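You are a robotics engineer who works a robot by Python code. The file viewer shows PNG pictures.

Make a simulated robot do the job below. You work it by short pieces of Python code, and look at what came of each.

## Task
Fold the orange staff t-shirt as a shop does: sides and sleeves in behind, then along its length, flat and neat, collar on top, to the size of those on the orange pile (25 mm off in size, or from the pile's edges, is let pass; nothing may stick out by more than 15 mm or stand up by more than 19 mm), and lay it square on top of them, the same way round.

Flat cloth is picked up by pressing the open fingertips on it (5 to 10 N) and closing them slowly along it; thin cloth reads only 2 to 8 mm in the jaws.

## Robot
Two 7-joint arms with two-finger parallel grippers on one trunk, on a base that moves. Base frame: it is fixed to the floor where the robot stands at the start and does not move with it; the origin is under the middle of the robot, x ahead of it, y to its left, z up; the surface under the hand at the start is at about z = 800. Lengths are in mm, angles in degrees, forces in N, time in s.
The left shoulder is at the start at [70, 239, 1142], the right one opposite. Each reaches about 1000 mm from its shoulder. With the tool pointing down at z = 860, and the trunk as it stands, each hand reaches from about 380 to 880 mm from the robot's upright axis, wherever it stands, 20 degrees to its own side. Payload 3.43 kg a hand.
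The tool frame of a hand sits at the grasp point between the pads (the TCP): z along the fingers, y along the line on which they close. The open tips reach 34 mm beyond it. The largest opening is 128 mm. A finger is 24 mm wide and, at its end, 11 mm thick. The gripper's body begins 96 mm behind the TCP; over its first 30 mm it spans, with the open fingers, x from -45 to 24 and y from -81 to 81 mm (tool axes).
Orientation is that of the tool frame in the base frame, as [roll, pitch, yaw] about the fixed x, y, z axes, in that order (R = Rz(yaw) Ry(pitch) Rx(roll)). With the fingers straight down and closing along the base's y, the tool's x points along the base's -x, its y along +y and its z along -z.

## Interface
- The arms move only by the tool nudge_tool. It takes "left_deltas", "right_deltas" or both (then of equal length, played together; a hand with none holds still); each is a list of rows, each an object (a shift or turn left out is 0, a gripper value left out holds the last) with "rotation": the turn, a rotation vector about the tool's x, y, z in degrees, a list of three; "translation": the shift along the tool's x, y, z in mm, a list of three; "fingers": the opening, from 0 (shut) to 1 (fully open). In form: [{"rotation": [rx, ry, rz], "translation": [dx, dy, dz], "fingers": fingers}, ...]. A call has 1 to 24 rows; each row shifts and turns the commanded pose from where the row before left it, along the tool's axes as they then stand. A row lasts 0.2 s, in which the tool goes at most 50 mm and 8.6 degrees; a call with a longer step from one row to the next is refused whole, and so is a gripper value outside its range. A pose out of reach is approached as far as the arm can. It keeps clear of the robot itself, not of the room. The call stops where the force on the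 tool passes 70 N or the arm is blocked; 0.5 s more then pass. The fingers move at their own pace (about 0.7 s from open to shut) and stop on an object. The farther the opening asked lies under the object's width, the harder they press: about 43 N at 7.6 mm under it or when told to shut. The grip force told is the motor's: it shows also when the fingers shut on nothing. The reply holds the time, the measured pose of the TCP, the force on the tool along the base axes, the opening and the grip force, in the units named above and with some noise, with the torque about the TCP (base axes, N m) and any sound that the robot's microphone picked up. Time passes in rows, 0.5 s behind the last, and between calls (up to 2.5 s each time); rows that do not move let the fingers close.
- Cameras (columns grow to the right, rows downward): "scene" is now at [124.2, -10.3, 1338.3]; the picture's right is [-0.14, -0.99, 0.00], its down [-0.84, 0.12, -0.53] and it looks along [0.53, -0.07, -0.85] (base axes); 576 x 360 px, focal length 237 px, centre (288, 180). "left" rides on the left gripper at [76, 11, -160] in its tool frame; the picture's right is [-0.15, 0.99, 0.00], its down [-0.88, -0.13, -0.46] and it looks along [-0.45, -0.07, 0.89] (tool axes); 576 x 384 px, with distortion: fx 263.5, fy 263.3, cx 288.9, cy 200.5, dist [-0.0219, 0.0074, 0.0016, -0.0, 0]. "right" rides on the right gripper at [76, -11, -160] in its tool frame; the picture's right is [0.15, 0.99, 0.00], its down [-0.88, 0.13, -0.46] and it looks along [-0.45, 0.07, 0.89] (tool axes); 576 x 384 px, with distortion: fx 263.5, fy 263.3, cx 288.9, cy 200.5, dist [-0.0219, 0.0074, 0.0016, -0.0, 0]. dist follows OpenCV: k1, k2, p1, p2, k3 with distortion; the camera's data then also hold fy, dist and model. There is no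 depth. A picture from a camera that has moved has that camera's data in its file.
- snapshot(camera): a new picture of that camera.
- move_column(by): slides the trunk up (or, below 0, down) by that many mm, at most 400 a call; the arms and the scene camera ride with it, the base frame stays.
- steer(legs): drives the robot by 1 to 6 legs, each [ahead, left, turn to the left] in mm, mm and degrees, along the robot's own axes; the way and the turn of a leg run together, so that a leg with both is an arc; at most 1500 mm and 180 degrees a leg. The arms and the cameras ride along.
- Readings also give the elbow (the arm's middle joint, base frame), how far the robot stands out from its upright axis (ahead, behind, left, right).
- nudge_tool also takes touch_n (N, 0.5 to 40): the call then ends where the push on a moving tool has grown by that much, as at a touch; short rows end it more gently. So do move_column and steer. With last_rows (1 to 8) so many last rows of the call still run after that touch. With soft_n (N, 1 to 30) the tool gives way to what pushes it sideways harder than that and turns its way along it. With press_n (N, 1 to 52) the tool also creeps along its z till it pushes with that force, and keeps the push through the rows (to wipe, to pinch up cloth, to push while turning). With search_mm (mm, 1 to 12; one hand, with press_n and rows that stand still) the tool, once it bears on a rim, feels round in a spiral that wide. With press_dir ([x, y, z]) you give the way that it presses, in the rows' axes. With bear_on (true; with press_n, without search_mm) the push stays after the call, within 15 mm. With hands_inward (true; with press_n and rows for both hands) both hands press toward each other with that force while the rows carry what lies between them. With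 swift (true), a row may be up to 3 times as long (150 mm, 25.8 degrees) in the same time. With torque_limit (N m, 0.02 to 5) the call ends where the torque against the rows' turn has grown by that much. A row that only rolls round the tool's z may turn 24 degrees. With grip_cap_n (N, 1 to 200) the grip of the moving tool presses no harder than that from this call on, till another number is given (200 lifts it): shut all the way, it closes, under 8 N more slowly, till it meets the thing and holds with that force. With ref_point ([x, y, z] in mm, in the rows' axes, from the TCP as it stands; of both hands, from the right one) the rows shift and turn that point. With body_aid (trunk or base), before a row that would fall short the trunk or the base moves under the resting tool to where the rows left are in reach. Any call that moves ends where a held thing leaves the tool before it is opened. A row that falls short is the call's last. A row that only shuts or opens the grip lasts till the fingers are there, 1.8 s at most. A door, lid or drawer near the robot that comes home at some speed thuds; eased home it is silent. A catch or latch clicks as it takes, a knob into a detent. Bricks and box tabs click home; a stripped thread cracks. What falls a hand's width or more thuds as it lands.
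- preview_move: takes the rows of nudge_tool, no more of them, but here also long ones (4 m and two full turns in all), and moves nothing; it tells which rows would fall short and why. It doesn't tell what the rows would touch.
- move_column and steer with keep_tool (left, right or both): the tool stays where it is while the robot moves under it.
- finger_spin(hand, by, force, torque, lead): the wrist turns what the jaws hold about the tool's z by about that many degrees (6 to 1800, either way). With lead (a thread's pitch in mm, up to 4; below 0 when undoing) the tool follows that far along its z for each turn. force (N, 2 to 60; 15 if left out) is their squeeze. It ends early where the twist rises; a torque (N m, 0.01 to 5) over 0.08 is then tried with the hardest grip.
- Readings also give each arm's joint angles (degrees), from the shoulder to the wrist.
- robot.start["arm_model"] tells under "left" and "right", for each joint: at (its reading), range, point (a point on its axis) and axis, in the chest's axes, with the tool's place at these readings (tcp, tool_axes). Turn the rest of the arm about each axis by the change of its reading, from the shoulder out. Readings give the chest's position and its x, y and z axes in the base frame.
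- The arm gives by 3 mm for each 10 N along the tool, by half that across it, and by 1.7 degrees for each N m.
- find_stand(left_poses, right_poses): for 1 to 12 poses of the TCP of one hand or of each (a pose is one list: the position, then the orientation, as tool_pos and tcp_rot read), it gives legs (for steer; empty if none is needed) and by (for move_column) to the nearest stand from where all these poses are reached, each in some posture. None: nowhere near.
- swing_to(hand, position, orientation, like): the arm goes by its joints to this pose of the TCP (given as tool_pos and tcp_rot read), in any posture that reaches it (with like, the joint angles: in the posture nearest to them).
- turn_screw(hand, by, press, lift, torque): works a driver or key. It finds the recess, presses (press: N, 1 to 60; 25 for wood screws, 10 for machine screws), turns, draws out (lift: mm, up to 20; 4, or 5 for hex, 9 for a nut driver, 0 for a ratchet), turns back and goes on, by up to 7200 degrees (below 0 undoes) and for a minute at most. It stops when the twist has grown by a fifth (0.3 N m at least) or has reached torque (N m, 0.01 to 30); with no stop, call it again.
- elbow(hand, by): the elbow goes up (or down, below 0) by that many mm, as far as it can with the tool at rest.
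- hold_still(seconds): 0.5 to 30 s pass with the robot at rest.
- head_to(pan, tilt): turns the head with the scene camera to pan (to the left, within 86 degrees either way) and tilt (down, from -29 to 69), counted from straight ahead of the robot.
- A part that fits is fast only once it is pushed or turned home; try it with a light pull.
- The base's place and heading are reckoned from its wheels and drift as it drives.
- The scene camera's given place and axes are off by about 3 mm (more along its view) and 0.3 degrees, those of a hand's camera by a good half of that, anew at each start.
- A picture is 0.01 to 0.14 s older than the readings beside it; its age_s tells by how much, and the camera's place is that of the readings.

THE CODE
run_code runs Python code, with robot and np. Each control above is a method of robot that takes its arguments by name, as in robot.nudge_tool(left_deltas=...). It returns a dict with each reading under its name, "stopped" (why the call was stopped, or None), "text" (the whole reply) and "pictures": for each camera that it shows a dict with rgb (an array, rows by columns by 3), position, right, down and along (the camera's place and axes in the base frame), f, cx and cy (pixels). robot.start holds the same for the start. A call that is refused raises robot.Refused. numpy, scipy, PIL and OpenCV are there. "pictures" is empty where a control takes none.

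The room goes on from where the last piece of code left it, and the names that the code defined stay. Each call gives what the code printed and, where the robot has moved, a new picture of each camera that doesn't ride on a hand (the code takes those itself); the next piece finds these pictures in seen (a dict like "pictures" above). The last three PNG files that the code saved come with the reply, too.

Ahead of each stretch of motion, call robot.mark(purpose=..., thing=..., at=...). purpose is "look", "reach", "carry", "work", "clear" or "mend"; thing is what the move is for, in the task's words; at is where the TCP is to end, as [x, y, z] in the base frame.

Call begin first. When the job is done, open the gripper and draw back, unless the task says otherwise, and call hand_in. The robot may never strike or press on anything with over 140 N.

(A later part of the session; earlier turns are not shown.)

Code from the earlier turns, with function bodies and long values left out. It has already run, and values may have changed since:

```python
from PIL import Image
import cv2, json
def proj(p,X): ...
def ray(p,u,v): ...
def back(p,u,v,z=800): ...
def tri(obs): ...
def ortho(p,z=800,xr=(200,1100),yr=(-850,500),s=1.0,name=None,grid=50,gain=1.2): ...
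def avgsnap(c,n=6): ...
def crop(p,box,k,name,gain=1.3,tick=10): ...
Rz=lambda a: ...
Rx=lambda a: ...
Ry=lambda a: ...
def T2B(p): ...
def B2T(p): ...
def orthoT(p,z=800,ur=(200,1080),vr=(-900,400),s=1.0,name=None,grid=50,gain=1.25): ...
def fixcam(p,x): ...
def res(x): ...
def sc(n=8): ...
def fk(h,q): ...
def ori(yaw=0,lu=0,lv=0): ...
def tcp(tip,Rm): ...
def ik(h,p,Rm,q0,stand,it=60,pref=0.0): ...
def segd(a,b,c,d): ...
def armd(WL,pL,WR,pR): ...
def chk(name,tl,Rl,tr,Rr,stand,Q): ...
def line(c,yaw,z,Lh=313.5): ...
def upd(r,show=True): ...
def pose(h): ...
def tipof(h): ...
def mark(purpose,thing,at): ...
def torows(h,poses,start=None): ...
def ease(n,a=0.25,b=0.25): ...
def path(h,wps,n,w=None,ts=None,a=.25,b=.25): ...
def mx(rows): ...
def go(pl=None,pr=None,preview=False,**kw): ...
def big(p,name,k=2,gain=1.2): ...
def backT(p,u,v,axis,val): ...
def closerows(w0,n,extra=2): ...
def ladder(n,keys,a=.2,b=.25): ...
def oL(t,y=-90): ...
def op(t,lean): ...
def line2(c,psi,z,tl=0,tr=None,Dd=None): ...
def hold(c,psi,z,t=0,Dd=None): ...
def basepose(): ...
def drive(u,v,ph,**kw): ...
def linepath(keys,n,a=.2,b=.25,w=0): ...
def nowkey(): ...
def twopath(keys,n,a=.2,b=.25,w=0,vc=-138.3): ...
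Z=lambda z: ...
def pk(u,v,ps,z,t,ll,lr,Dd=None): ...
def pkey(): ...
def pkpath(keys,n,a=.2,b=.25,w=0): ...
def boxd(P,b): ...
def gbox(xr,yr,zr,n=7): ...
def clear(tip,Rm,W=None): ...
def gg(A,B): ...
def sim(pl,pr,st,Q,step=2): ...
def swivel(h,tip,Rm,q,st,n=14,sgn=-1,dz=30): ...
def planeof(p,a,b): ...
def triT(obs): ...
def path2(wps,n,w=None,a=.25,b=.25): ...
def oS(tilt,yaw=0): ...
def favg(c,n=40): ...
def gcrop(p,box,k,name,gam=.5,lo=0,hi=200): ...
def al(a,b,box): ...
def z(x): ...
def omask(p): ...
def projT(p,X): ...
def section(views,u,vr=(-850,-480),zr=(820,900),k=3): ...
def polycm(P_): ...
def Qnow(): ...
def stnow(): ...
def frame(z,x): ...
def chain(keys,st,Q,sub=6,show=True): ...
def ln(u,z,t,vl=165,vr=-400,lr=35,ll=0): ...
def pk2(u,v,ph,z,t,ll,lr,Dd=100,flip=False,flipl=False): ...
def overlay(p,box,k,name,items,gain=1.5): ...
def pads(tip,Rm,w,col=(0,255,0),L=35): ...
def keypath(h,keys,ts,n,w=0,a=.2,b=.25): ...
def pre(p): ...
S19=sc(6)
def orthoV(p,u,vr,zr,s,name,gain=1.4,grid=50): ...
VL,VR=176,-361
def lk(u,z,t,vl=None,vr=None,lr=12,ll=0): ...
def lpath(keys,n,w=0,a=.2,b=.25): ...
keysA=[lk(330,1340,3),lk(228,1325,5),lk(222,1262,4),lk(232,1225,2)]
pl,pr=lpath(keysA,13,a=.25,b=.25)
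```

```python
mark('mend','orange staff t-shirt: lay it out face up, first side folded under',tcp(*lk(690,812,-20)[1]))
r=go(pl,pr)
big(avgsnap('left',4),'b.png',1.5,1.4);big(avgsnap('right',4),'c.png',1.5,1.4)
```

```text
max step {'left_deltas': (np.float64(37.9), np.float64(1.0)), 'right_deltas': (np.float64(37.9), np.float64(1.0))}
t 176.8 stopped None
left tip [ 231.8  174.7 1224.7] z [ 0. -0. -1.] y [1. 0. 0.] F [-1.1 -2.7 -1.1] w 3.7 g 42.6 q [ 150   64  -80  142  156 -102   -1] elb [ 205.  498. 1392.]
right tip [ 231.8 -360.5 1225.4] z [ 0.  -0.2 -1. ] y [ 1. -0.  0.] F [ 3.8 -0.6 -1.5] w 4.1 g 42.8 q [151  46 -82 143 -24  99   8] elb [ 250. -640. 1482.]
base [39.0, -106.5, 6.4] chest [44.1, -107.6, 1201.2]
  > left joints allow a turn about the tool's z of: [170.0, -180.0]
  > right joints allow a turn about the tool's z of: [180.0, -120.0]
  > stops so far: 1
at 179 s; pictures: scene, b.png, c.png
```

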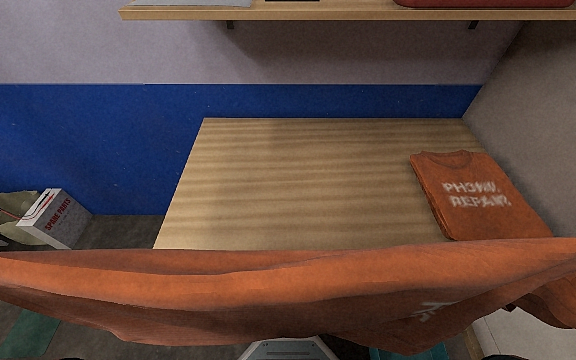

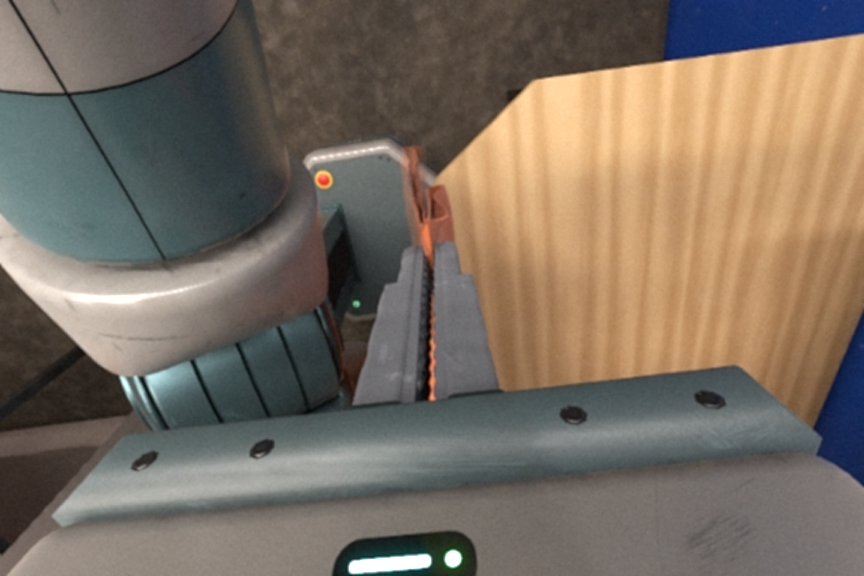

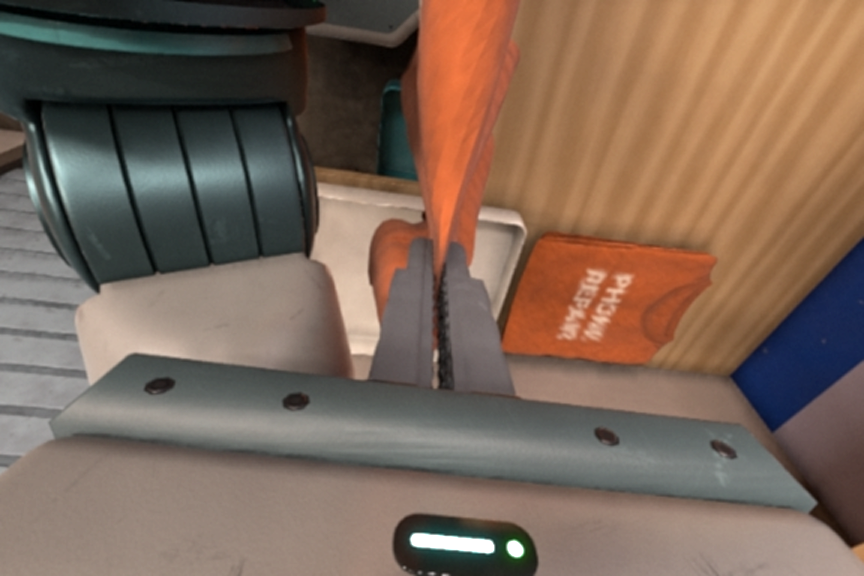

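```python
keysB=[lk(330,1150,-4,178,-362),lk(500,990,-12,187,-354),lk(640,860,-20,198,-343),lk(692,822,-24,202,-339)]
pl,pr=lpath(keysB,22,a=.15,b=.3)
Qe=sim(pl,pr,stnow(),Qnow(),3)
r=go(pl,pr,preview=True)
if 'every row' in r['text']:
    r=go(pl,pr)
    S20=sc(8);big(S20,'a.png',2,1.4)
    orthoT(S20,805,(150,800),(-600,280),1.25,'b.png',grid=50,gain=1.4)
    R20=avgsnap('right',4);big(R20,'c.png',1.5,1.4)
```

```text
2 [ 281 -362 1190] L [ 138   64  -83  142  145 -101   -4] 0 [ 240  500 1368] {} R [139  47 -85 143 -35 100   6] 0 [ 299 -643 1442] {} gg 347
5 [ 357 -362 1126] L [127  63 -94 138 128 -98 -13] 0 [ 278  496 1336] {} R [129  47 -97 138 -51  97  -3] 0 [ 342 -641 1399] {} gg 350
8 [ 430 -358 1058] L [ 117   60 -102  129  116  -94  -22] 0 [ 316  483 1309] {} R [ 121   44 -107  130  -63   94  -11] 0 [ 383 -626 1362] {} gg 350
11 [ 502 -354  988] L [ 108   55 -106  116  109  -91  -31] 0 [ 361  460 1277] {} R [ 111   40 -111  116  -71   92  -20] 0 [ 425 -600 1319] {} gg 350
14 [ 574 -349  919] L [  98   47 -106   98  107  -90  -42] 0 [ 409  423 1239] {'wrist-shelf': 33, 'fore-shelf': 32} R [ 102   33 -113   98  -74   91  -31] 0 [ 465 -561 1267] {'wrist-shelf': 39, 'fore-shelf': 38} gg 350
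17 [ 643 -343  857] L [  90   38 -106   75  106  -92  -55] 0 [ 456  366 1194] {} R [  93   25 -112   75  -75   93  -45] 0 [ 498 -502 1213] {} gg 350
20 [ 686 -339  826] L [  85   29 -105   54  106  -95  -66] 0 [ 486  309 1163] {} R [  88   17 -112   55  -75   96  -57] 0 [ 514 -445 1175] {} gg 350
max step {'left_deltas': (np.float64(34.1), np.float64(1.6)), 'right_deltas': (np.float64(34.1), np.float64(1.6))}
every row is in reach
max step {'left_deltas': (np.float64(34.1), np.float64(1.6)), 'right_deltas': (np.float64(34.1), np.float64(1.6))}
t 184.2 stopped None
left tip [692.1 205.3 822. ] z [-0.4  0.  -0.9] y [ 0.9  0.  -0.4] F [-1.8 -3.2 -0.8] w 3.7 g 42.8 q [  87   29 -107   54  108  -94  -66] elb [ 488.  309. 1168.]
right tip [ 691.3 -337.5  821.6] z [-0.4 -0.2 -0.9] y [ 0.9  0.  -0.4] F [ 3.7 -1.3  1.1] w 4.1 g 42.7 q [  87   18 -109   55  -76   98  -56] elb [ 516. -450. 1167.]
base [39.1, -106.5, 6.4] chest [48.3, -106.9, 1200.0]
  > left joints allow a turn about the tool's z of: [100.0, -250.0]
  > right joints allow a turn about the tool's z of: [230.0, -110.0]
  > stops so far: 1
at 184 s; pictures: scene, a.png, b.png, c.png
```

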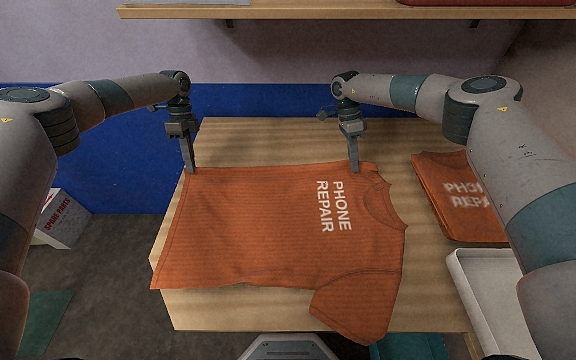

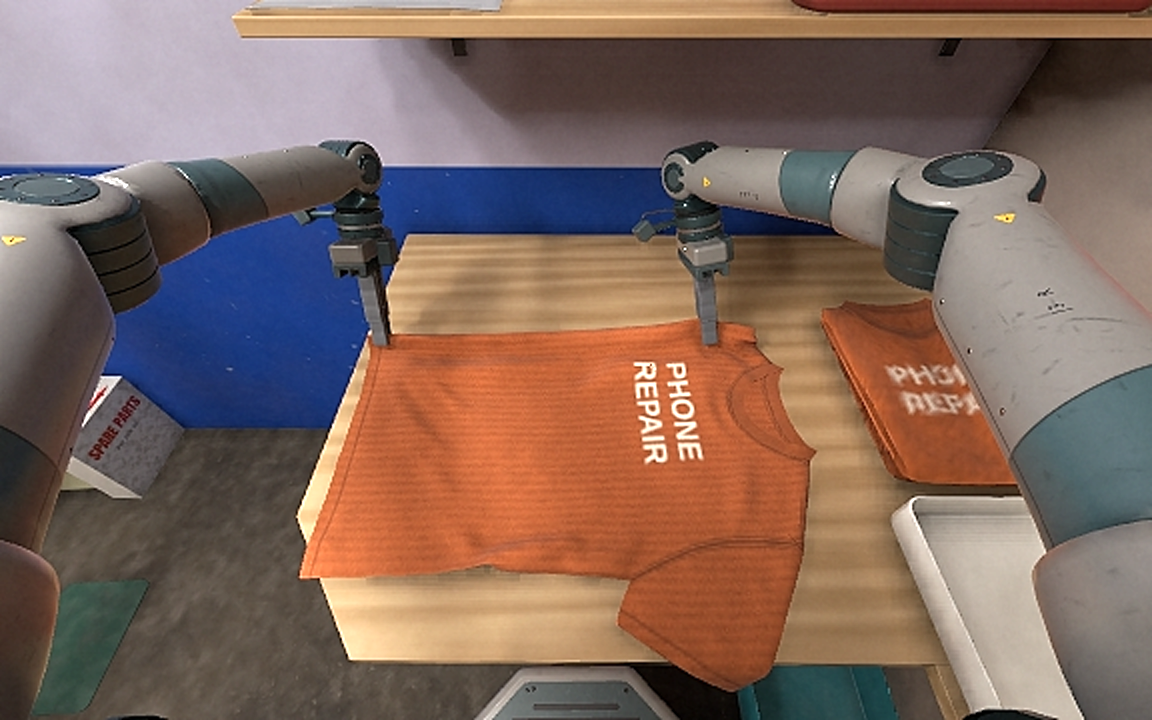

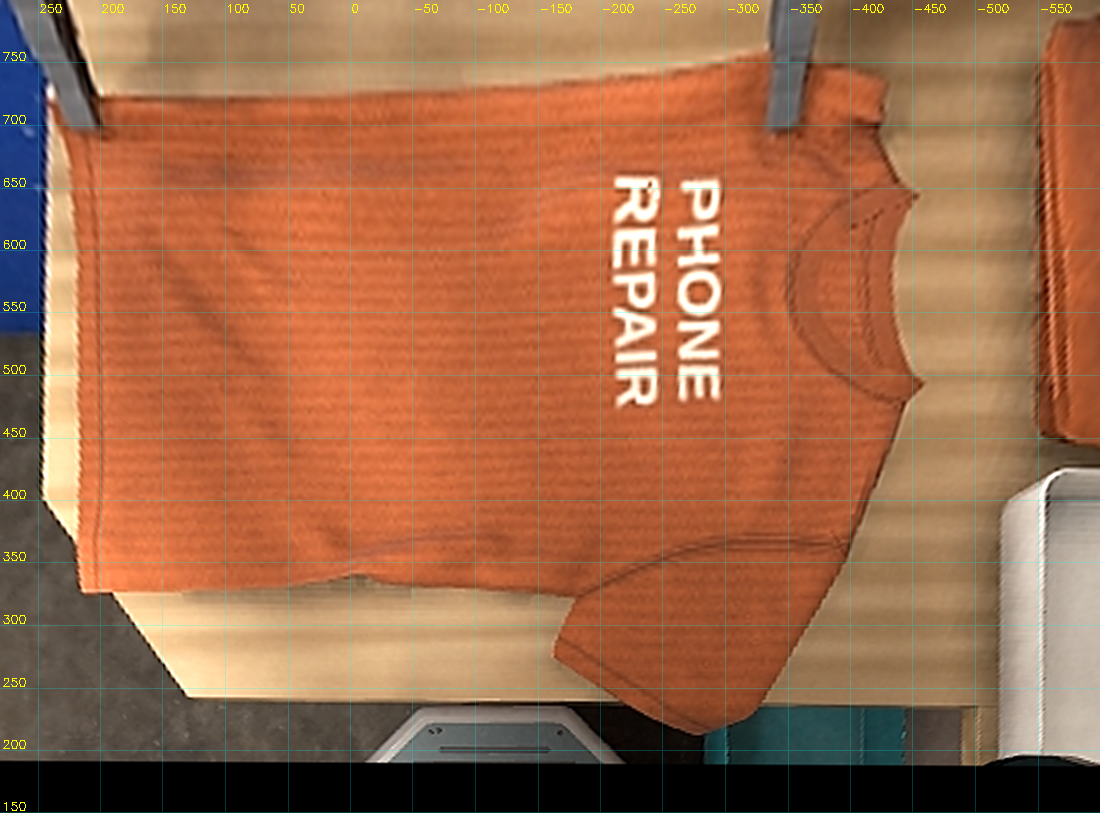

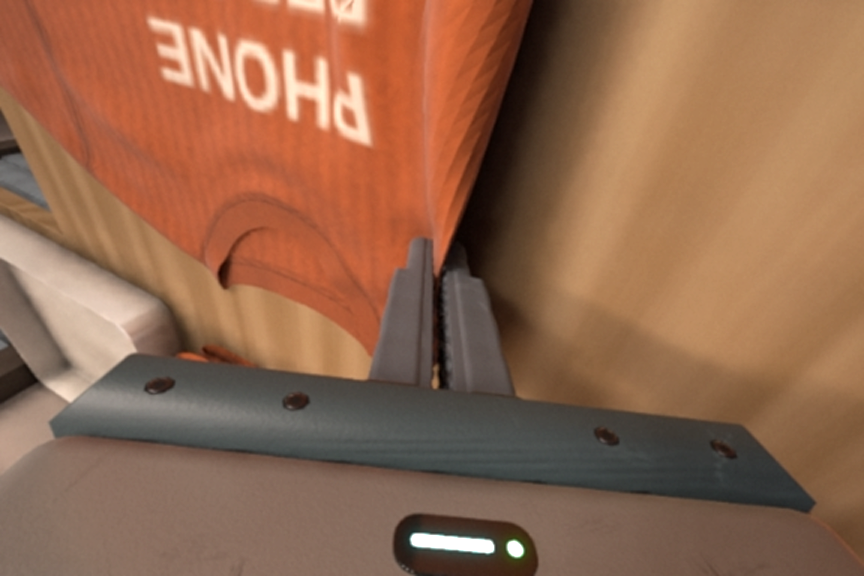

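```python
tr0=tipof('right');Rr0=pose('right')[1]
pr=[(np.array([694,-338,815.]),op(-26,12),0),(np.array([696,-338,813.]),op(-28,12),22)]
pr+=path2([(pr[-1][0],pr[-1][1]),(np.array([722,-338,826.]),op(-28,12)),(np.array([738,-350,862.]),op(-20,10)),(np.array([705,-408,872.]),op(0,4))],9,None)
pr=[(a,b,(w if i<2 else (22 if i<6 else 56))) for i,(a,b,w) in enumerate(pr)]
mark('mend','orange staff t-shirt: shoulder, new grip on the fold line',tcp(np.array([701,-413,806.]),op(0,4)))
r=go(None,pr,preview=True)
r=go(None,pr)
S21=sc(8);R21=avgsnap('right',8)
orthoT(S21,805,(450,800),(-520,-150),3,'a.png',grid=50,gain=1.4)
orthoT(R21,805,(560,800),(-500,-260),4,'b.png',grid=20,gain=1.4)
big(R21,'c.png',1.6,1.4)
```

```text
max step {'right_deltas': (np.float64(26.7), np.float64(4.7))}
every row is in reach
max step {'right_deltas': (np.float64(26.7), np.float64(4.7))}
t 187.4 stopped None
left tip [692.6 205.1 821.8] z [-0.4  0.  -0.9] y [ 0.9  0.  -0.4] F [-1.9 -2.9 -1.1] w 3.7 g 42.6 q [  86   28 -107   53  108  -95  -67] elb [ 489.  305. 1167.]
right tip [ 705.4 -408.8  871.7] z [ 0.  -0.1 -1. ] y [1. 0. 0.] F [ 3.1 -2.2 -0.3] w 55.9 g 0.1 q [  96   40 -109   87  -88   78  -43] elb [ 449. -601. 1228.]
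base [39.1, -106.5, 6.4] chest [48.1, -107.6, 1201.7]
  > right joints allow a turn about the tool's z of: [220.0, -120.0]
  > stops so far: 1
at 187 s; pictures: scene, a.png, b.png, c.png
```

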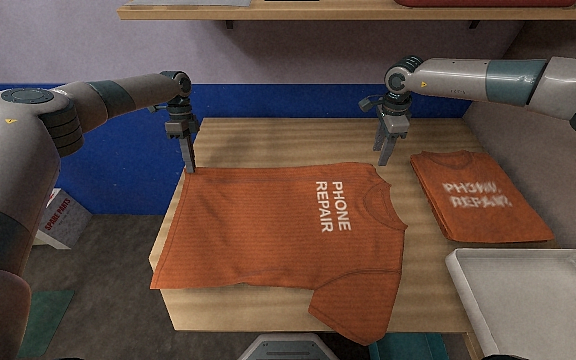

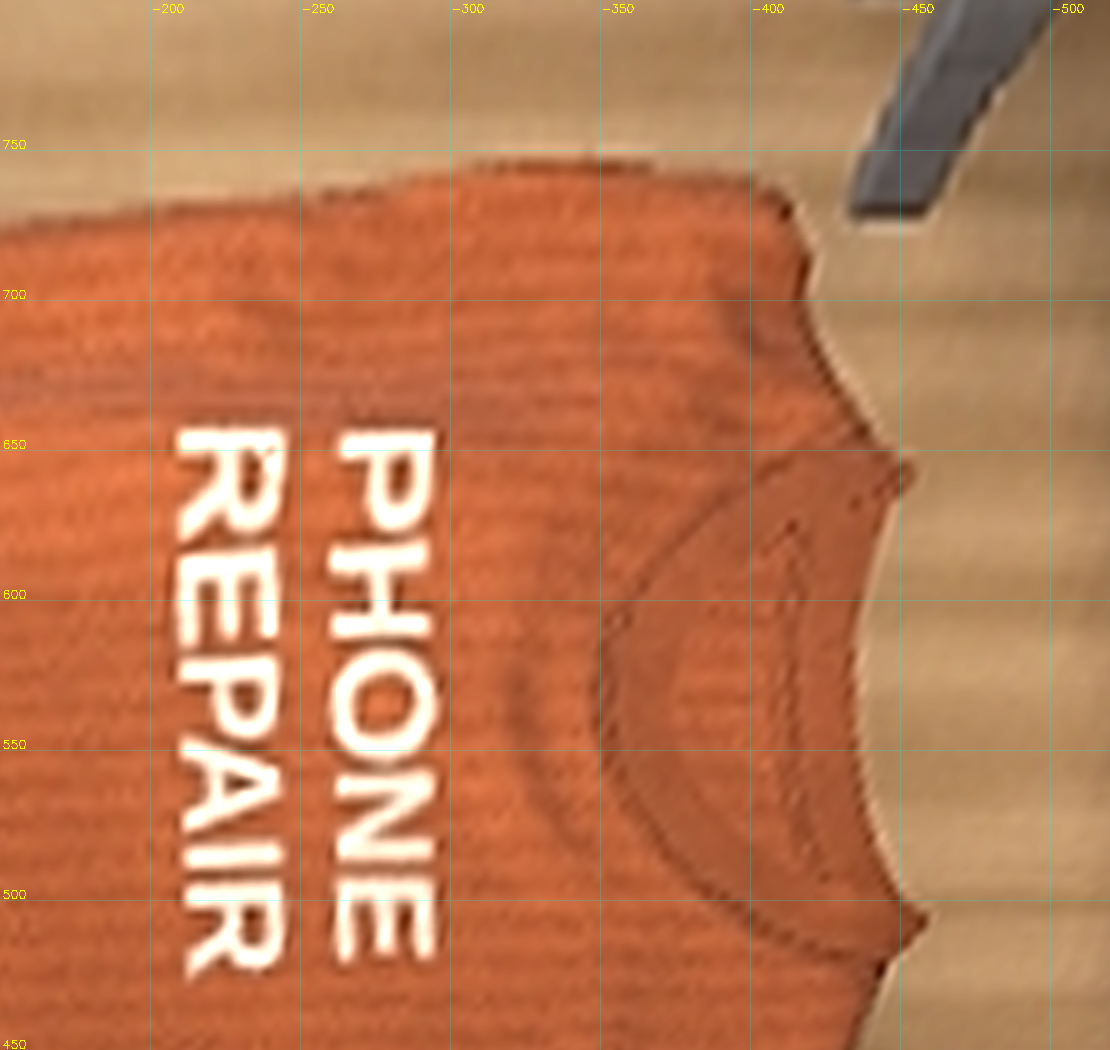

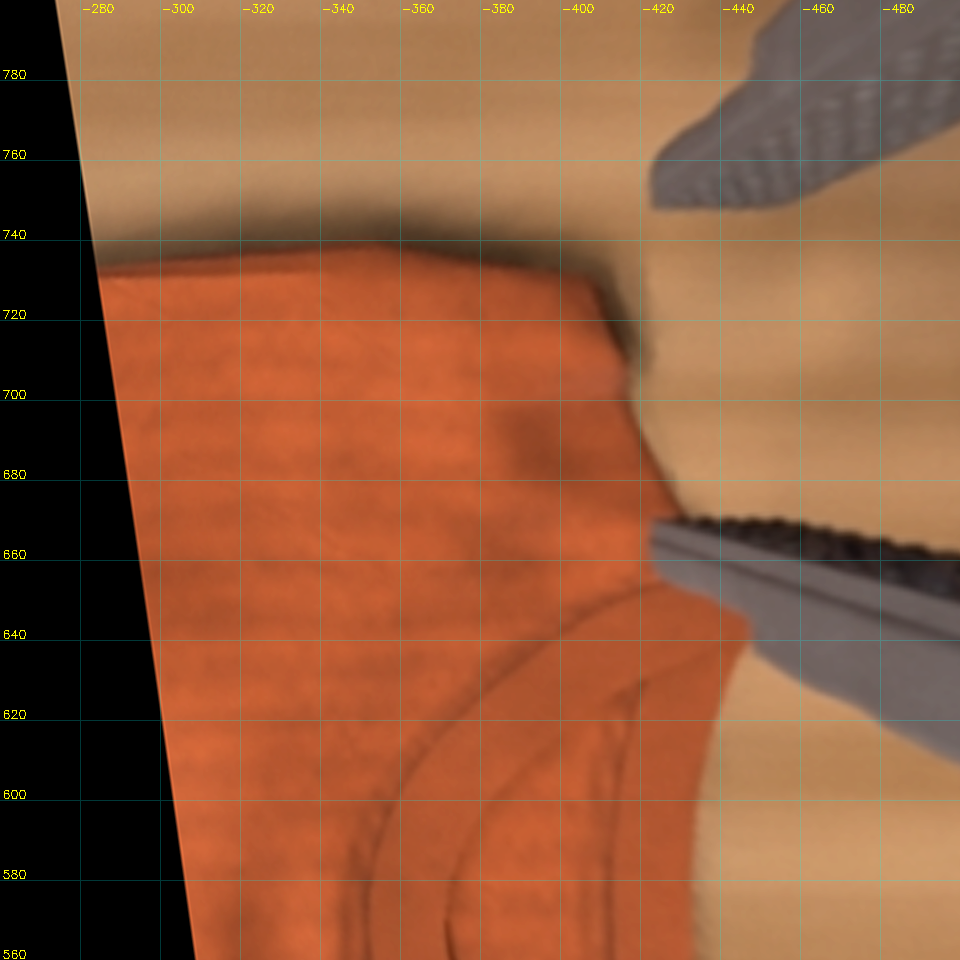

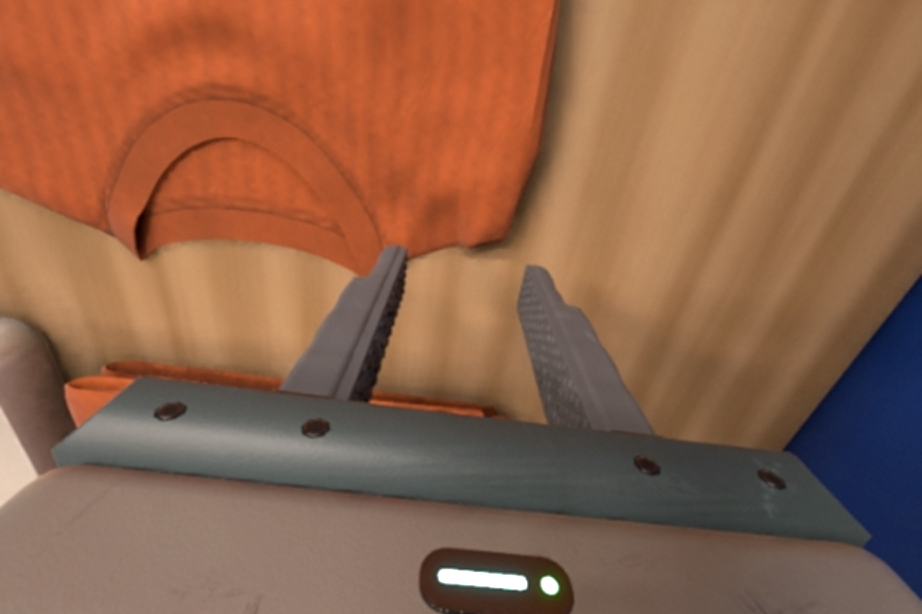

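```python
RP=op(3,0);TP=np.array([699,-408,809.])
pr=path('right',[(TP+[0,0,25],RP),(TP,RP)],5,45)
r=go(None,pr)
rows=[{'fingers':45/128}]*3
r=upd(robot.nudge_tool(right_deltas=rows,press_n=7))
R22=avgsnap('right',8);crop(R22,(200,90,380,240),5,'c.png',1.5)
```

```text
max step {'right_deltas': (np.float64(15.6), np.float64(2.1))}
t 189.0 stopped None
left tip [692.5 205.  822. ] z [-0.4  0.  -0.9] y [ 0.9  0.  -0.4] F [-1.5 -2.8 -0.5] w 3.7 g 42.9 q [  86   28 -107   53  108  -95  -67] elb [ 489.  305. 1167.]
right tip [ 698.6 -408.3  809.1] z [ 0.1 -0.  -1. ] y [ 1.  -0.   0.1] F [ 2.9 -1.1 -0.4] w 45.1 g 0.1 q [  90   42 -109   89  -92   69  -43] elb [ 438. -617. 1191.]
base [39.1, -106.5, 6.4] chest [48.0, -107.8, 1201.7]
  > right joints allow a turn about the tool's z of: [210.0, -120.0]
  > stops so far: 1
t 189.9 stopped None
left tip [692.3 205.2 822.3] z [-0.4  0.  -0.9] y [ 0.9  0.  -0.4] F [-0.9 -3.1 -0.2] w 3.7 g 43.2 q [  86   28 -107   53  108  -95  -67] elb [ 489.  305. 1167.]
right tip [ 698.9 -407.3  803.2] z [ 0.1  0.  -1. ] y [ 1.  -0.   0.1] F [ 3.1 -2.1  4.6] w 45.1 g 0.2 q [  89   42 -109   88  -92   69  -43] elb [ 438. -616. 1187.]
base [39.1, -106.5, 6.4] chest [47.4, -107.6, 1201.9]
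  > right joints allow a turn about the tool's z of: [210.0, -120.0]
  > stops so far: 1
at 190 s; pictures: scene, c.png
```

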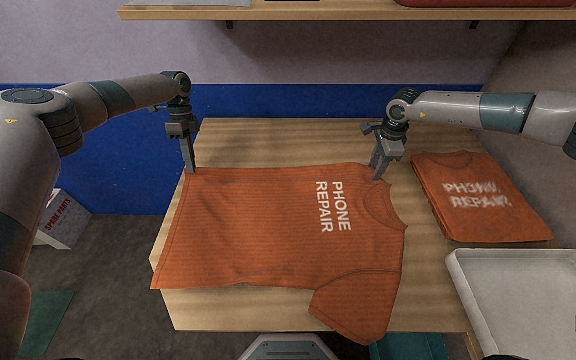

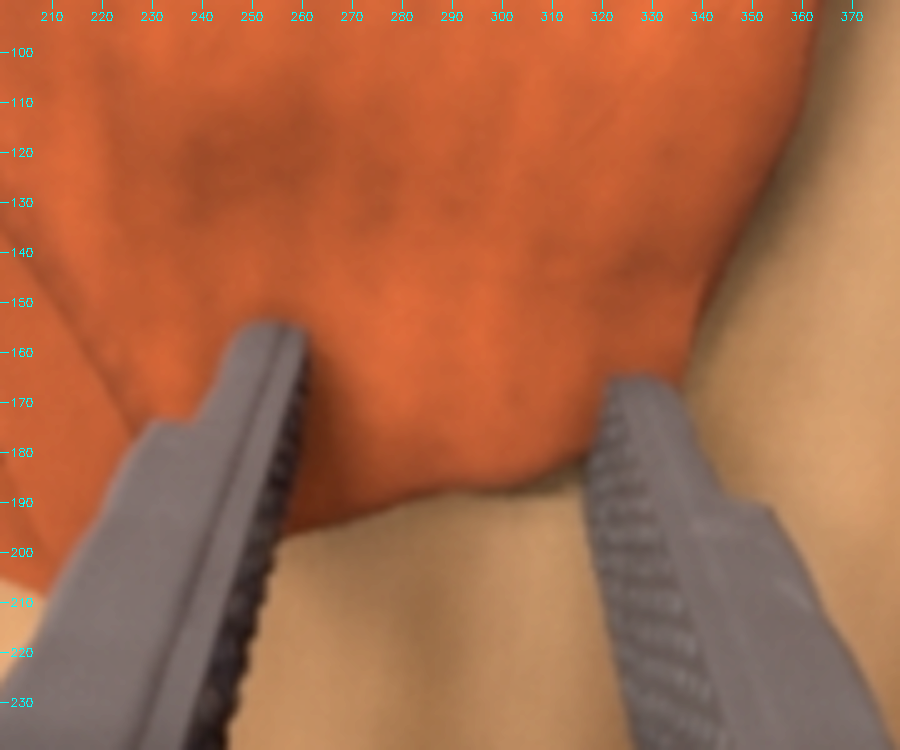

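```python
Rm=pose('right')[1];n=8
d=Rm.T@np.array([20.5/n,0,0])
rows=[{'translation':[float(x) for x in d],'fingers':float(45*(1-max(0,(i+.4))/n)/128)} for i in range(n)]+[{'fingers':0.0}]*3
r=upd(robot.nudge_tool(right_deltas=rows,press_n=7))
R23=avgsnap('right',8);crop(R23,(170,40,400,260),4,'c.png',1.5)
S23=sc(8);crop(S23,(320,130,420,230),9,'a.png',1.5)
```

```text
t 192.8 stopped None
left tip [692.3 205.1 822.1] z [-0.4  0.  -0.9] y [ 0.9  0.  -0.4] F [-1.  -3.6 -1. ] w 3.7 g 43.1 q [  86   28 -107   53  108  -95  -67] elb [ 490.  305. 1166.]
right tip [ 719.3 -407.   802.5] z [ 0.1  0.  -1. ] y [ 1.  -0.   0.1] F [ 1.9 -2.   7.1] w 4.8 g 42.4 q [  88   40 -108   83  -91   69  -46] elb [ 448. -604. 1183.]
base [39.1, -106.5, 6.4] chest [47.0, -107.6, 1201.7]
  > right joints allow a turn about the tool's z of: [220.0, -120.0]
  > stops so far: 1
at 193 s; pictures: scene, c.png, a.png
```

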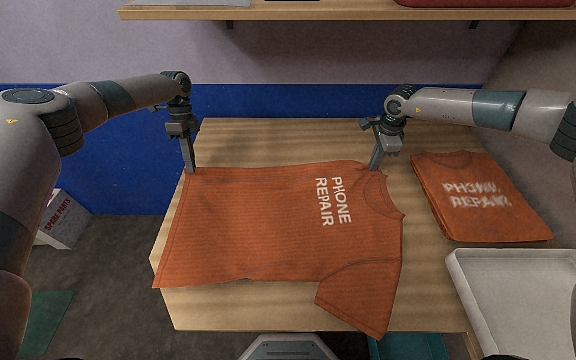

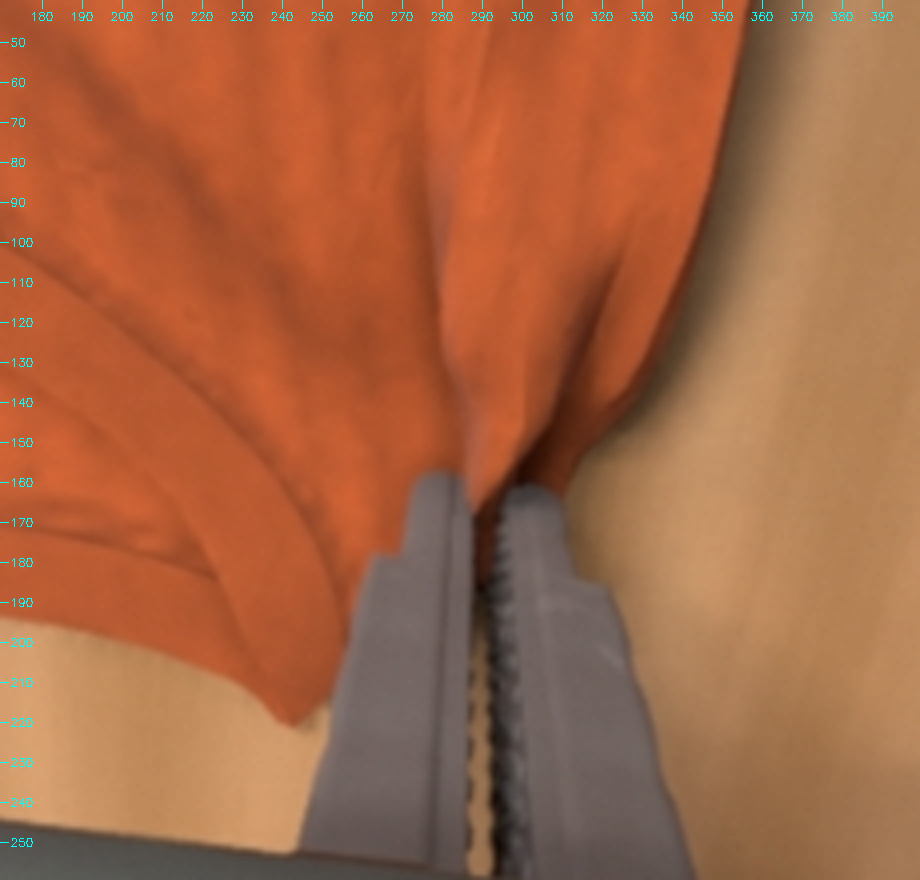

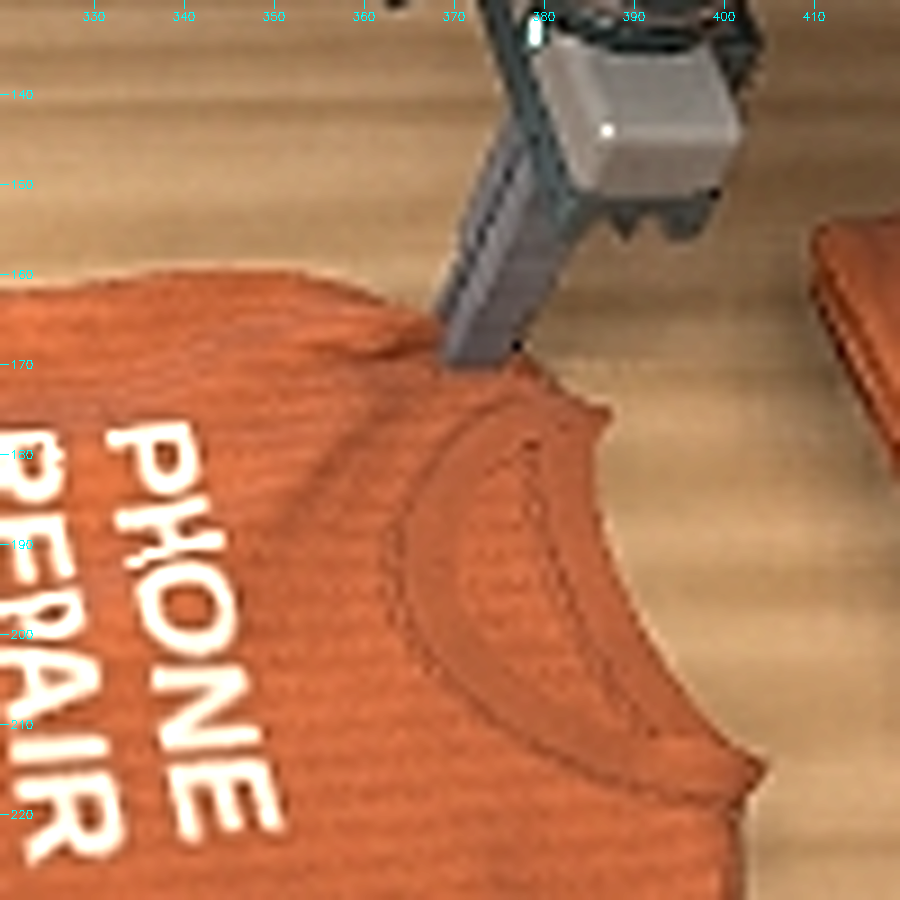

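```python
def lk2(ul,ur,z,t,vl=205,vr=-407): return (np.array([ul,vl,z],float),op(t,0)),(np.array([ur,vr,z],float),op(t,0))
keys=[lk2(680,695,840,-10),lk2(570,577,955,-5),lk2(440,440,1090,0,206,-408)]
pl,pr=lpath(keys,14)
Qe=sim(pl,pr,stnow(),Qnow(),3)
r=go(pl,pr,preview=True)
if 'every row' in r['text']:
    mark('mend','orange staff t-shirt: re-lay the far side fold',tcp(*pr[-1][:2]))
    r=go(pl,pr)
    S24=sc(6);big(S24,'a.png',2,1.4)
    big(avgsnap('left',4),'b.png',1.5,1.4);R24=avgsnap('right',6);big(R24,'c.png',1.8,1.4)
```

```text
2 [ 671 -407  868] L [  91   43 -104   84   98  -84  -50] 0 [ 435  395 1201] {} R [  91   40 -104   82  -81   84  -50] 0 [ 445 -600 1205] {} gg 467
5 [ 599 -407  934] L [  97   52 -101  104   98  -88  -39] 0 [ 386  447 1235] {'wrist-shelf': 38, 'fore-shelf': 37} R [  98   49 -102  103  -81   87  -38] 0 [ 398 -653 1241] {'wrist-shelf': 31, 'fore-shelf': 30} gg 467
8 [ 528 -407 1003] L [106  59 -99 119 102 -92 -31] 0 [ 340  478 1267] {} R [ 107   56 -101  118  -77   90  -29] 0 [ 353 -686 1275] {'fore-red': 43, 'elbow-red': 26, 'upper-red': 29, 'fore-yellow': 39, 'elbow-yellow': 22, 'upper-yellow': 25, 'elbow-rail': 33, 'upper-rail': 36} gg 467
11 [ 461 -408 1070] L [117  63 -98 129 110 -95 -24] 0 [ 297  498 1299] {} R [117  61 -99 129 -69  94 -22] 0 [ 309 -707 1308] {'elbow-red': 38, 'upper-red': 41, 'fore-yellow': 20, 'elbow-yellow': 3, 'upper-yellow': 6, 'fore-rail': 32, 'elbow-rail': 15, 'upper-rail': 18} gg 468
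max step {'left_deltas': (np.float64(35.2), np.float64(9.5)), 'right_deltas': (np.float64(37.0), np.float64(8.6))}
every row is in reach
max step {'left_deltas': (np.float64(35.2), np.float64(9.5)), 'right_deltas': (np.float64(37.0), np.float64(8.6))}
Traceback (most recent call last):
  File "code113", line 8, in <module>
    r=go(pl,pr)
  File "code9", line 48, in go
    return upd(robot.nudge_tool(**a,**kw))
               ~~~~~~~~~~~~~~~~^^^^^^^^^^
Refused: row 2 steps farther than a row can; nothing moved
at 193 s; pictures: scene
```

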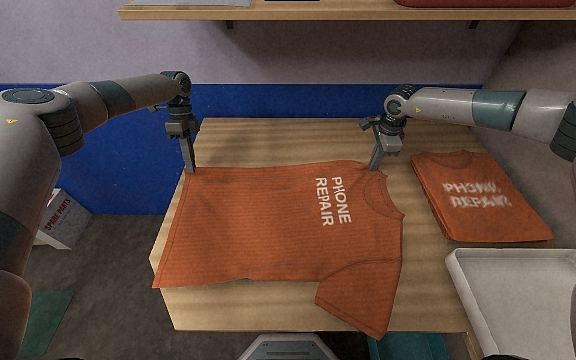

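```python
def lk2(ul,ur,z,tl,tr,lr,vl=205,vr=-407): return (np.array([ul,vl,z],float),op(tl,0)),(np.array([ur,vr,z],float),op(tr,lr))
def safe(pl,pr):
    ok=True
    for h,p_ in(('left',pl),('right',pr)):
        if p_:
            m=mx(torows(h,p_));ok&=(m[0]<=49.5 and m[1]<=8.5)
    r=go(pl,pr,preview=True);return ok and 'every row' in r['text']
keys=[lk2(680,695,840,-21,2,2),lk2(570,577,955,-10,0,9),lk2(440,440,1090,0,0,14,206,-407)]
pl,pr=lpath(keys,14)
Qe=sim(pl,pr,stnow(),Qnow(),4);Qe=sim(pl[-1:],pr[-1:],stnow(),Qe,1)
if safe(pl,pr):
    r=go(pl,pr)
    S24=sc(6);big(S24,'a.png',2,1.4)
    big(avgsnap('left',4),'b.png',1.5,1.4);R24=avgsnap('right',6);big(R24,'c.png',1.8,1.4)
```

```text
3 [ 647 -407  891] L [  92   41 -104   81  104  -91  -52] 0 [ 441  387 1210] {} R [  94   45 -104  100  -92   83  -36] 0 [ 419 -632 1222] {} gg 448
7 [ 552 -407  980] L [ 104   55 -102  111  104  -91  -35] 0 [ 364  461 1262] {} R [ 106   49 -104  118  -86   93  -23] 0 [ 389 -655 1279] {} gg 429
11 [ 461 -407 1070] L [118  63 -99 128 111 -95 -25] 0 [ 298  496 1302] {} R [ 122   51 -106  131  -72   97  -14] 0 [ 348 -663 1353] {} gg 417
0 [ 440 -407 1090] L [ 122   64 -100  131  114  -96  -23] 0 [ 282  501 1313] {} R [ 128   51 -108  133  -68   97  -13] 0 [ 334 -662 1376] {} gg 415
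max step {'left_deltas': (np.float64(35.9), np.float64(2.2)), 'right_deltas': (np.float64(36.3), np.float64(1.7))}
every row is in reach
max step {'left_deltas': (np.float64(35.9), np.float64(2.2)), 'right_deltas': (np.float64(36.3), np.float64(1.7))}
t 196.2 stopped None
left tip [ 439.5  206.  1089.2] z [-0. -0. -1.] y [ 1. -0. -0.] F [-1.  -2.6 -1.2] w 3.7 g 43.0 q [121  65 -97 132 114 -97 -22] elb [ 282.  502. 1306.]
right tip [ 441.3 -405.5 1086.5] z [-0.  -0.2 -1. ] y [ 1. -0. -0.] F [ 3.2 -1.1 -1.6] w 4.8 g 43.6 q [ 122   51 -101  134  -68  101  -10] elb [ 350. -666. 1353.]
base [39.1, -106.5, 6.4] chest [45.8, -107.4, 1201.1]
  > left joints allow a turn about the tool's z of: [150.0, -200.0]
  > right joints allow a turn about the tool's z of: [190.0, -160.0]
  > stops so far: 1
at 197 s; pictures: scene, a.png, b.png, c.png
```

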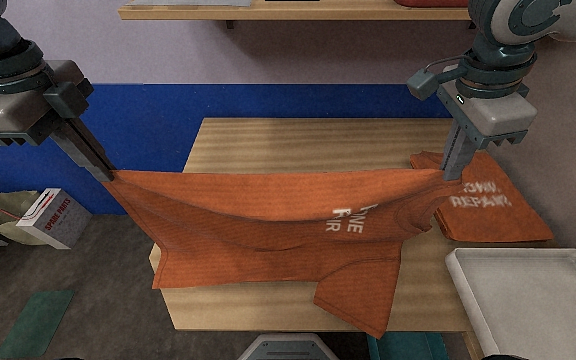

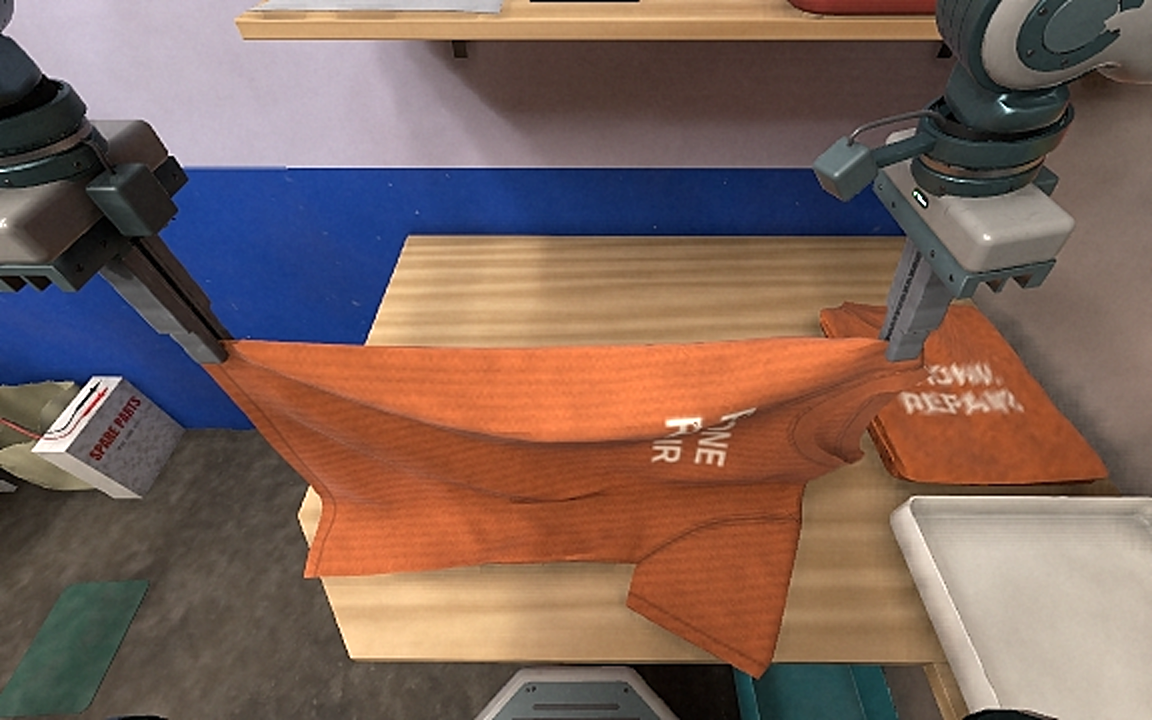

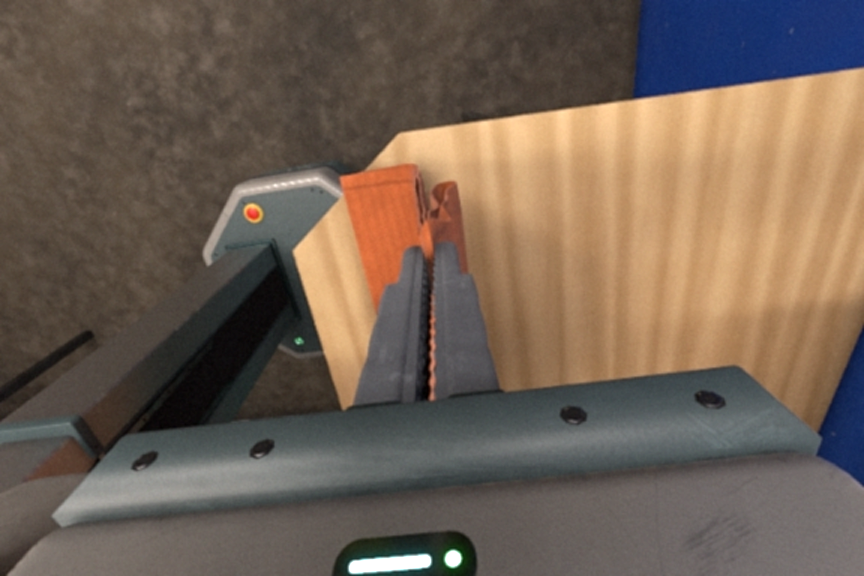

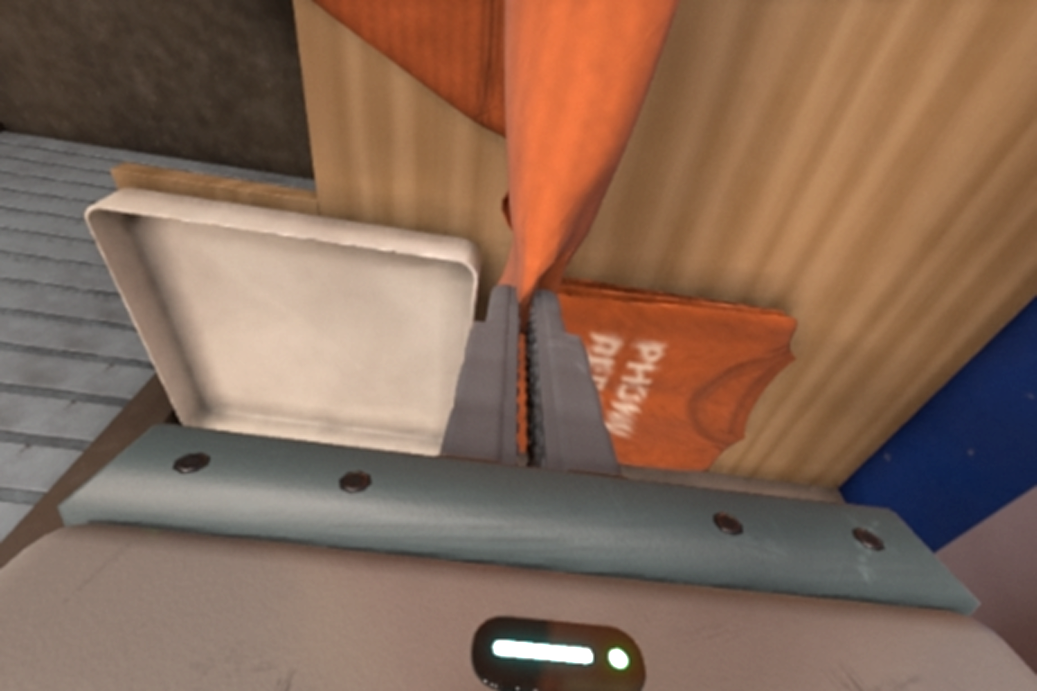

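```python
tl0,tr0=tipof('left'),tipof('right');Rl0,Rr0=op(0,0),op(0,14)
pl=[(np.array([440,206+d,1089.]),Rl0,0) for d in (3,6,8,10)]
pr=[(np.array([440,-406-d,1088.]),Rr0,0) for d in (3,6,8,10)]
r=go(pl,pr,touch_n=3)
print(np.linalg.norm(tipof('left')-tipof('right')))
S25=sc(6);big(S25,'a.png',2,1.4);R25=avgsnap('right',6);big(R25,'c.png',1.5,1.4)
```

```text
max step {'left_deltas': (np.float64(3.0), np.float64(0.2)), 'right_deltas': (np.float64(4.2), np.float64(0.2))}
t 198.8 stopped None
left tip [ 439.6  215.3 1089. ] z [ 0. -0. -1.] y [1. 0. 0.] F [ 0.1 -1.5 -0.9] w 3.7 g 42.4 q [122  66 -98 132 113 -97 -24] elb [ 272.  506. 1305.]
right tip [ 439.6 -416.2 1088.6] z [-0.  -0.2 -1. ] y [ 1. -0. -0.] F [ 0.4  1.8 -0.5] w 4.8 g 42.9 q [ 123   53 -101  134  -68  102  -12] elb [ 341. -675. 1349.]
base [39.1, -106.5, 6.4] chest [45.7, -107.5, 1201.6]
  > left joints allow a turn about the tool's z of: [150.0, -200.0]
  > right joints allow a turn about the tool's z of: [190.0, -160.0]
  > stops so far: 1
631.4876784546886
at 199 s; pictures: scene, a.png, c.png
```

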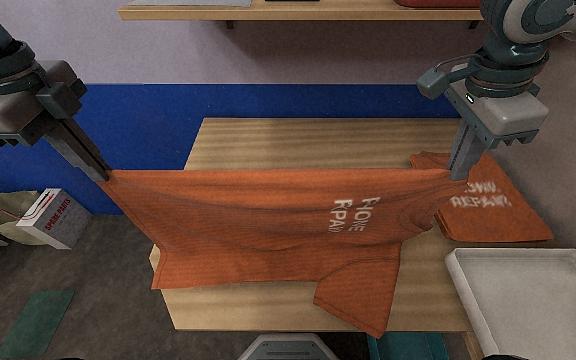

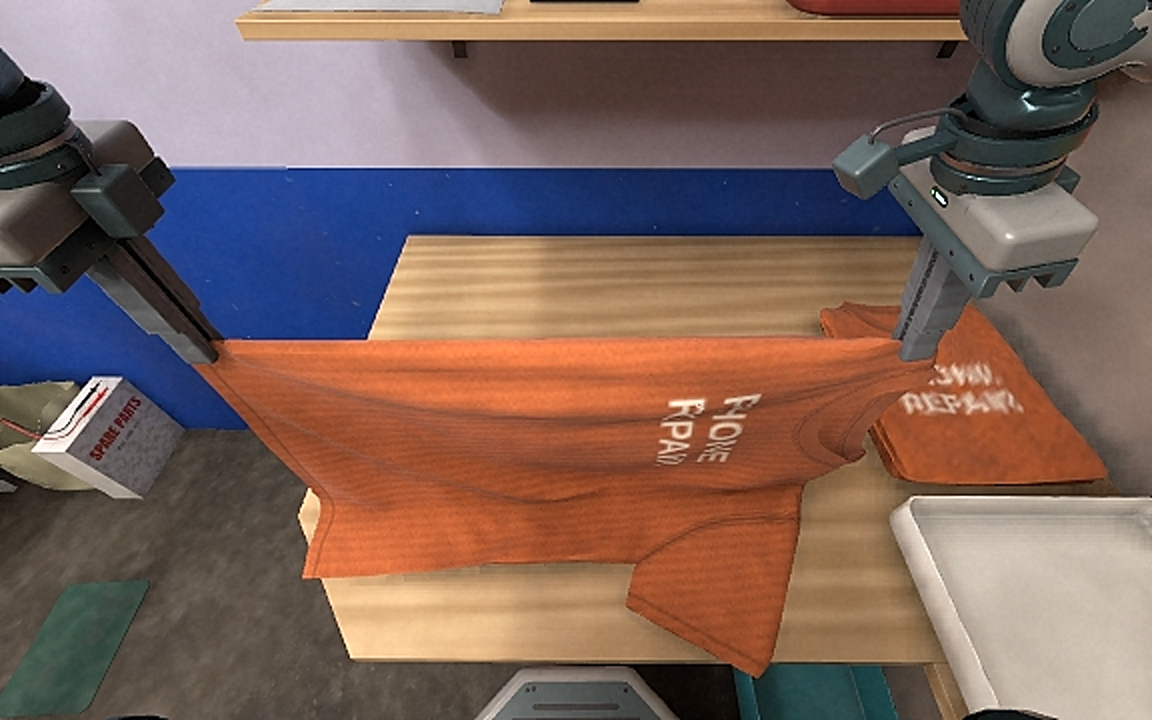

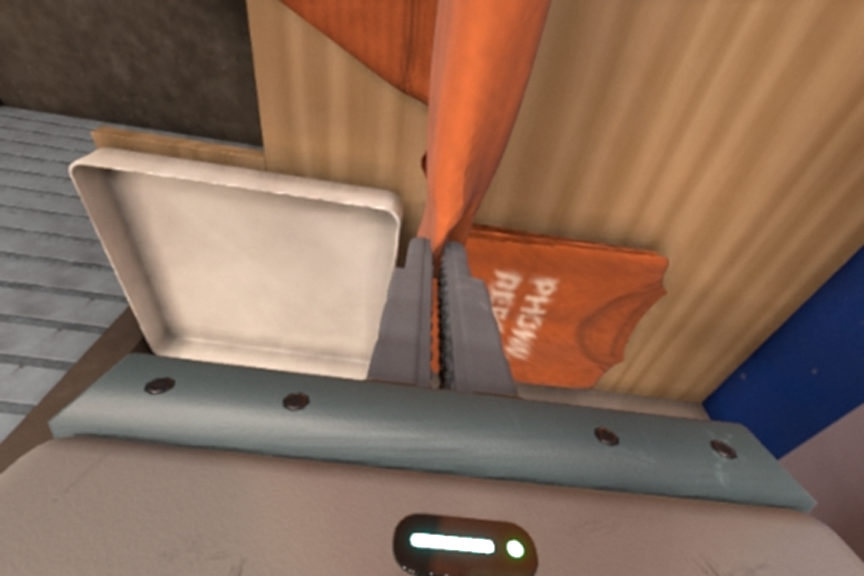

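```python
keys=[lk2(505,508,1022,-6,-6,12,215,-415),lk2(620,630,895,-17,-17,7,214,-416),lk2(685,698,826,-24,-24,3,213,-416),lk2(697,711,815,-25,-25,2,213,-416)]
pl,pr=lpath(keys,17,a=.15,b=.35)
Qe=sim(pl,pr,stnow(),Qnow(),4)
if safe(pl,pr):
    r=go(pl,pr)
    S26=sc(8);orthoT(S26,805,(190,800),(-540,270),1.35,'a.png',grid=50,gain=1.4)
    L26=avgsnap('left',4);big(L26,'b.png',1.5,1.4);R26=avgsnap('right',6);big(R26,'c.png',1.5,1.4)
```

```text
3 [ 501 -415 1029] L [ 113   60 -104  120  108  -93  -31] 0 [ 320  486 1291] {} R [ 117   49 -111  121  -74   95  -23] 0 [ 369 -655 1332] {} gg 438
7 [ 578 -416  950] L [ 102   52 -106  102  105  -90  -42] 0 [ 384  445 1255] {'wrist-shelf': 25, 'fore-shelf': 24} R [ 105   44 -112  102  -76   92  -37] 0 [ 418 -623 1280] {'wrist-shelf': 21, 'fore-shelf': 20} gg 450
11 [ 654 -416  870] L [  91   40 -106   76  106  -92  -56] 0 [ 448  378 1203] {} R [  93   34 -110   74  -74   92  -54] 0 [ 469 -563 1214] {} gg 463
15 [ 706 -416  819] L [  84   27 -105   48  106  -97  -70] 0 [ 490  297 1155] {} R [  85   22 -109   43  -72   97  -72] 0 [ 502 -482 1157] {} gg 475
max step {'left_deltas': (np.float64(28.1), np.float64(2.0)), 'right_deltas': (np.float64(28.6), np.float64(2.3))}
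every row is in reach
max step {'left_deltas': (np.float64(28.1), np.float64(2.0)), 'right_deltas': (np.float64(28.6), np.float64(2.3))}
t 203.7 stopped None
left tip [697.9 214.2 815.4] z [-0.4  0.  -0.9] y [ 0.9  0.  -0.4] F [-0.5 -1.5  0.4] w 3.7 g 43.2 q [  86   27 -108   49  108  -95  -70] elb [ 493.  296. 1162.]
right tip [ 712.  -415.3  815.1] z [-0.4 -0.  -0.9] y [ 0.9  0.  -0.4] F [1.  0.1 0.8] w 4.4 g 42.9 q [  85   23 -108   44  -73   97  -71] elb [ 505. -487. 1156.]
base [39.1, -106.5, 6.4] chest [48.3, -107.3, 1202.2]
  > left joints allow a turn about the tool's z of: [100.0, -250.0]
  > right joints allow a turn about the tool's z of: [250.0, -100.0]
  > stops so far: 1
at 204 s; pictures: scene, a.png, b.png, c.png
```

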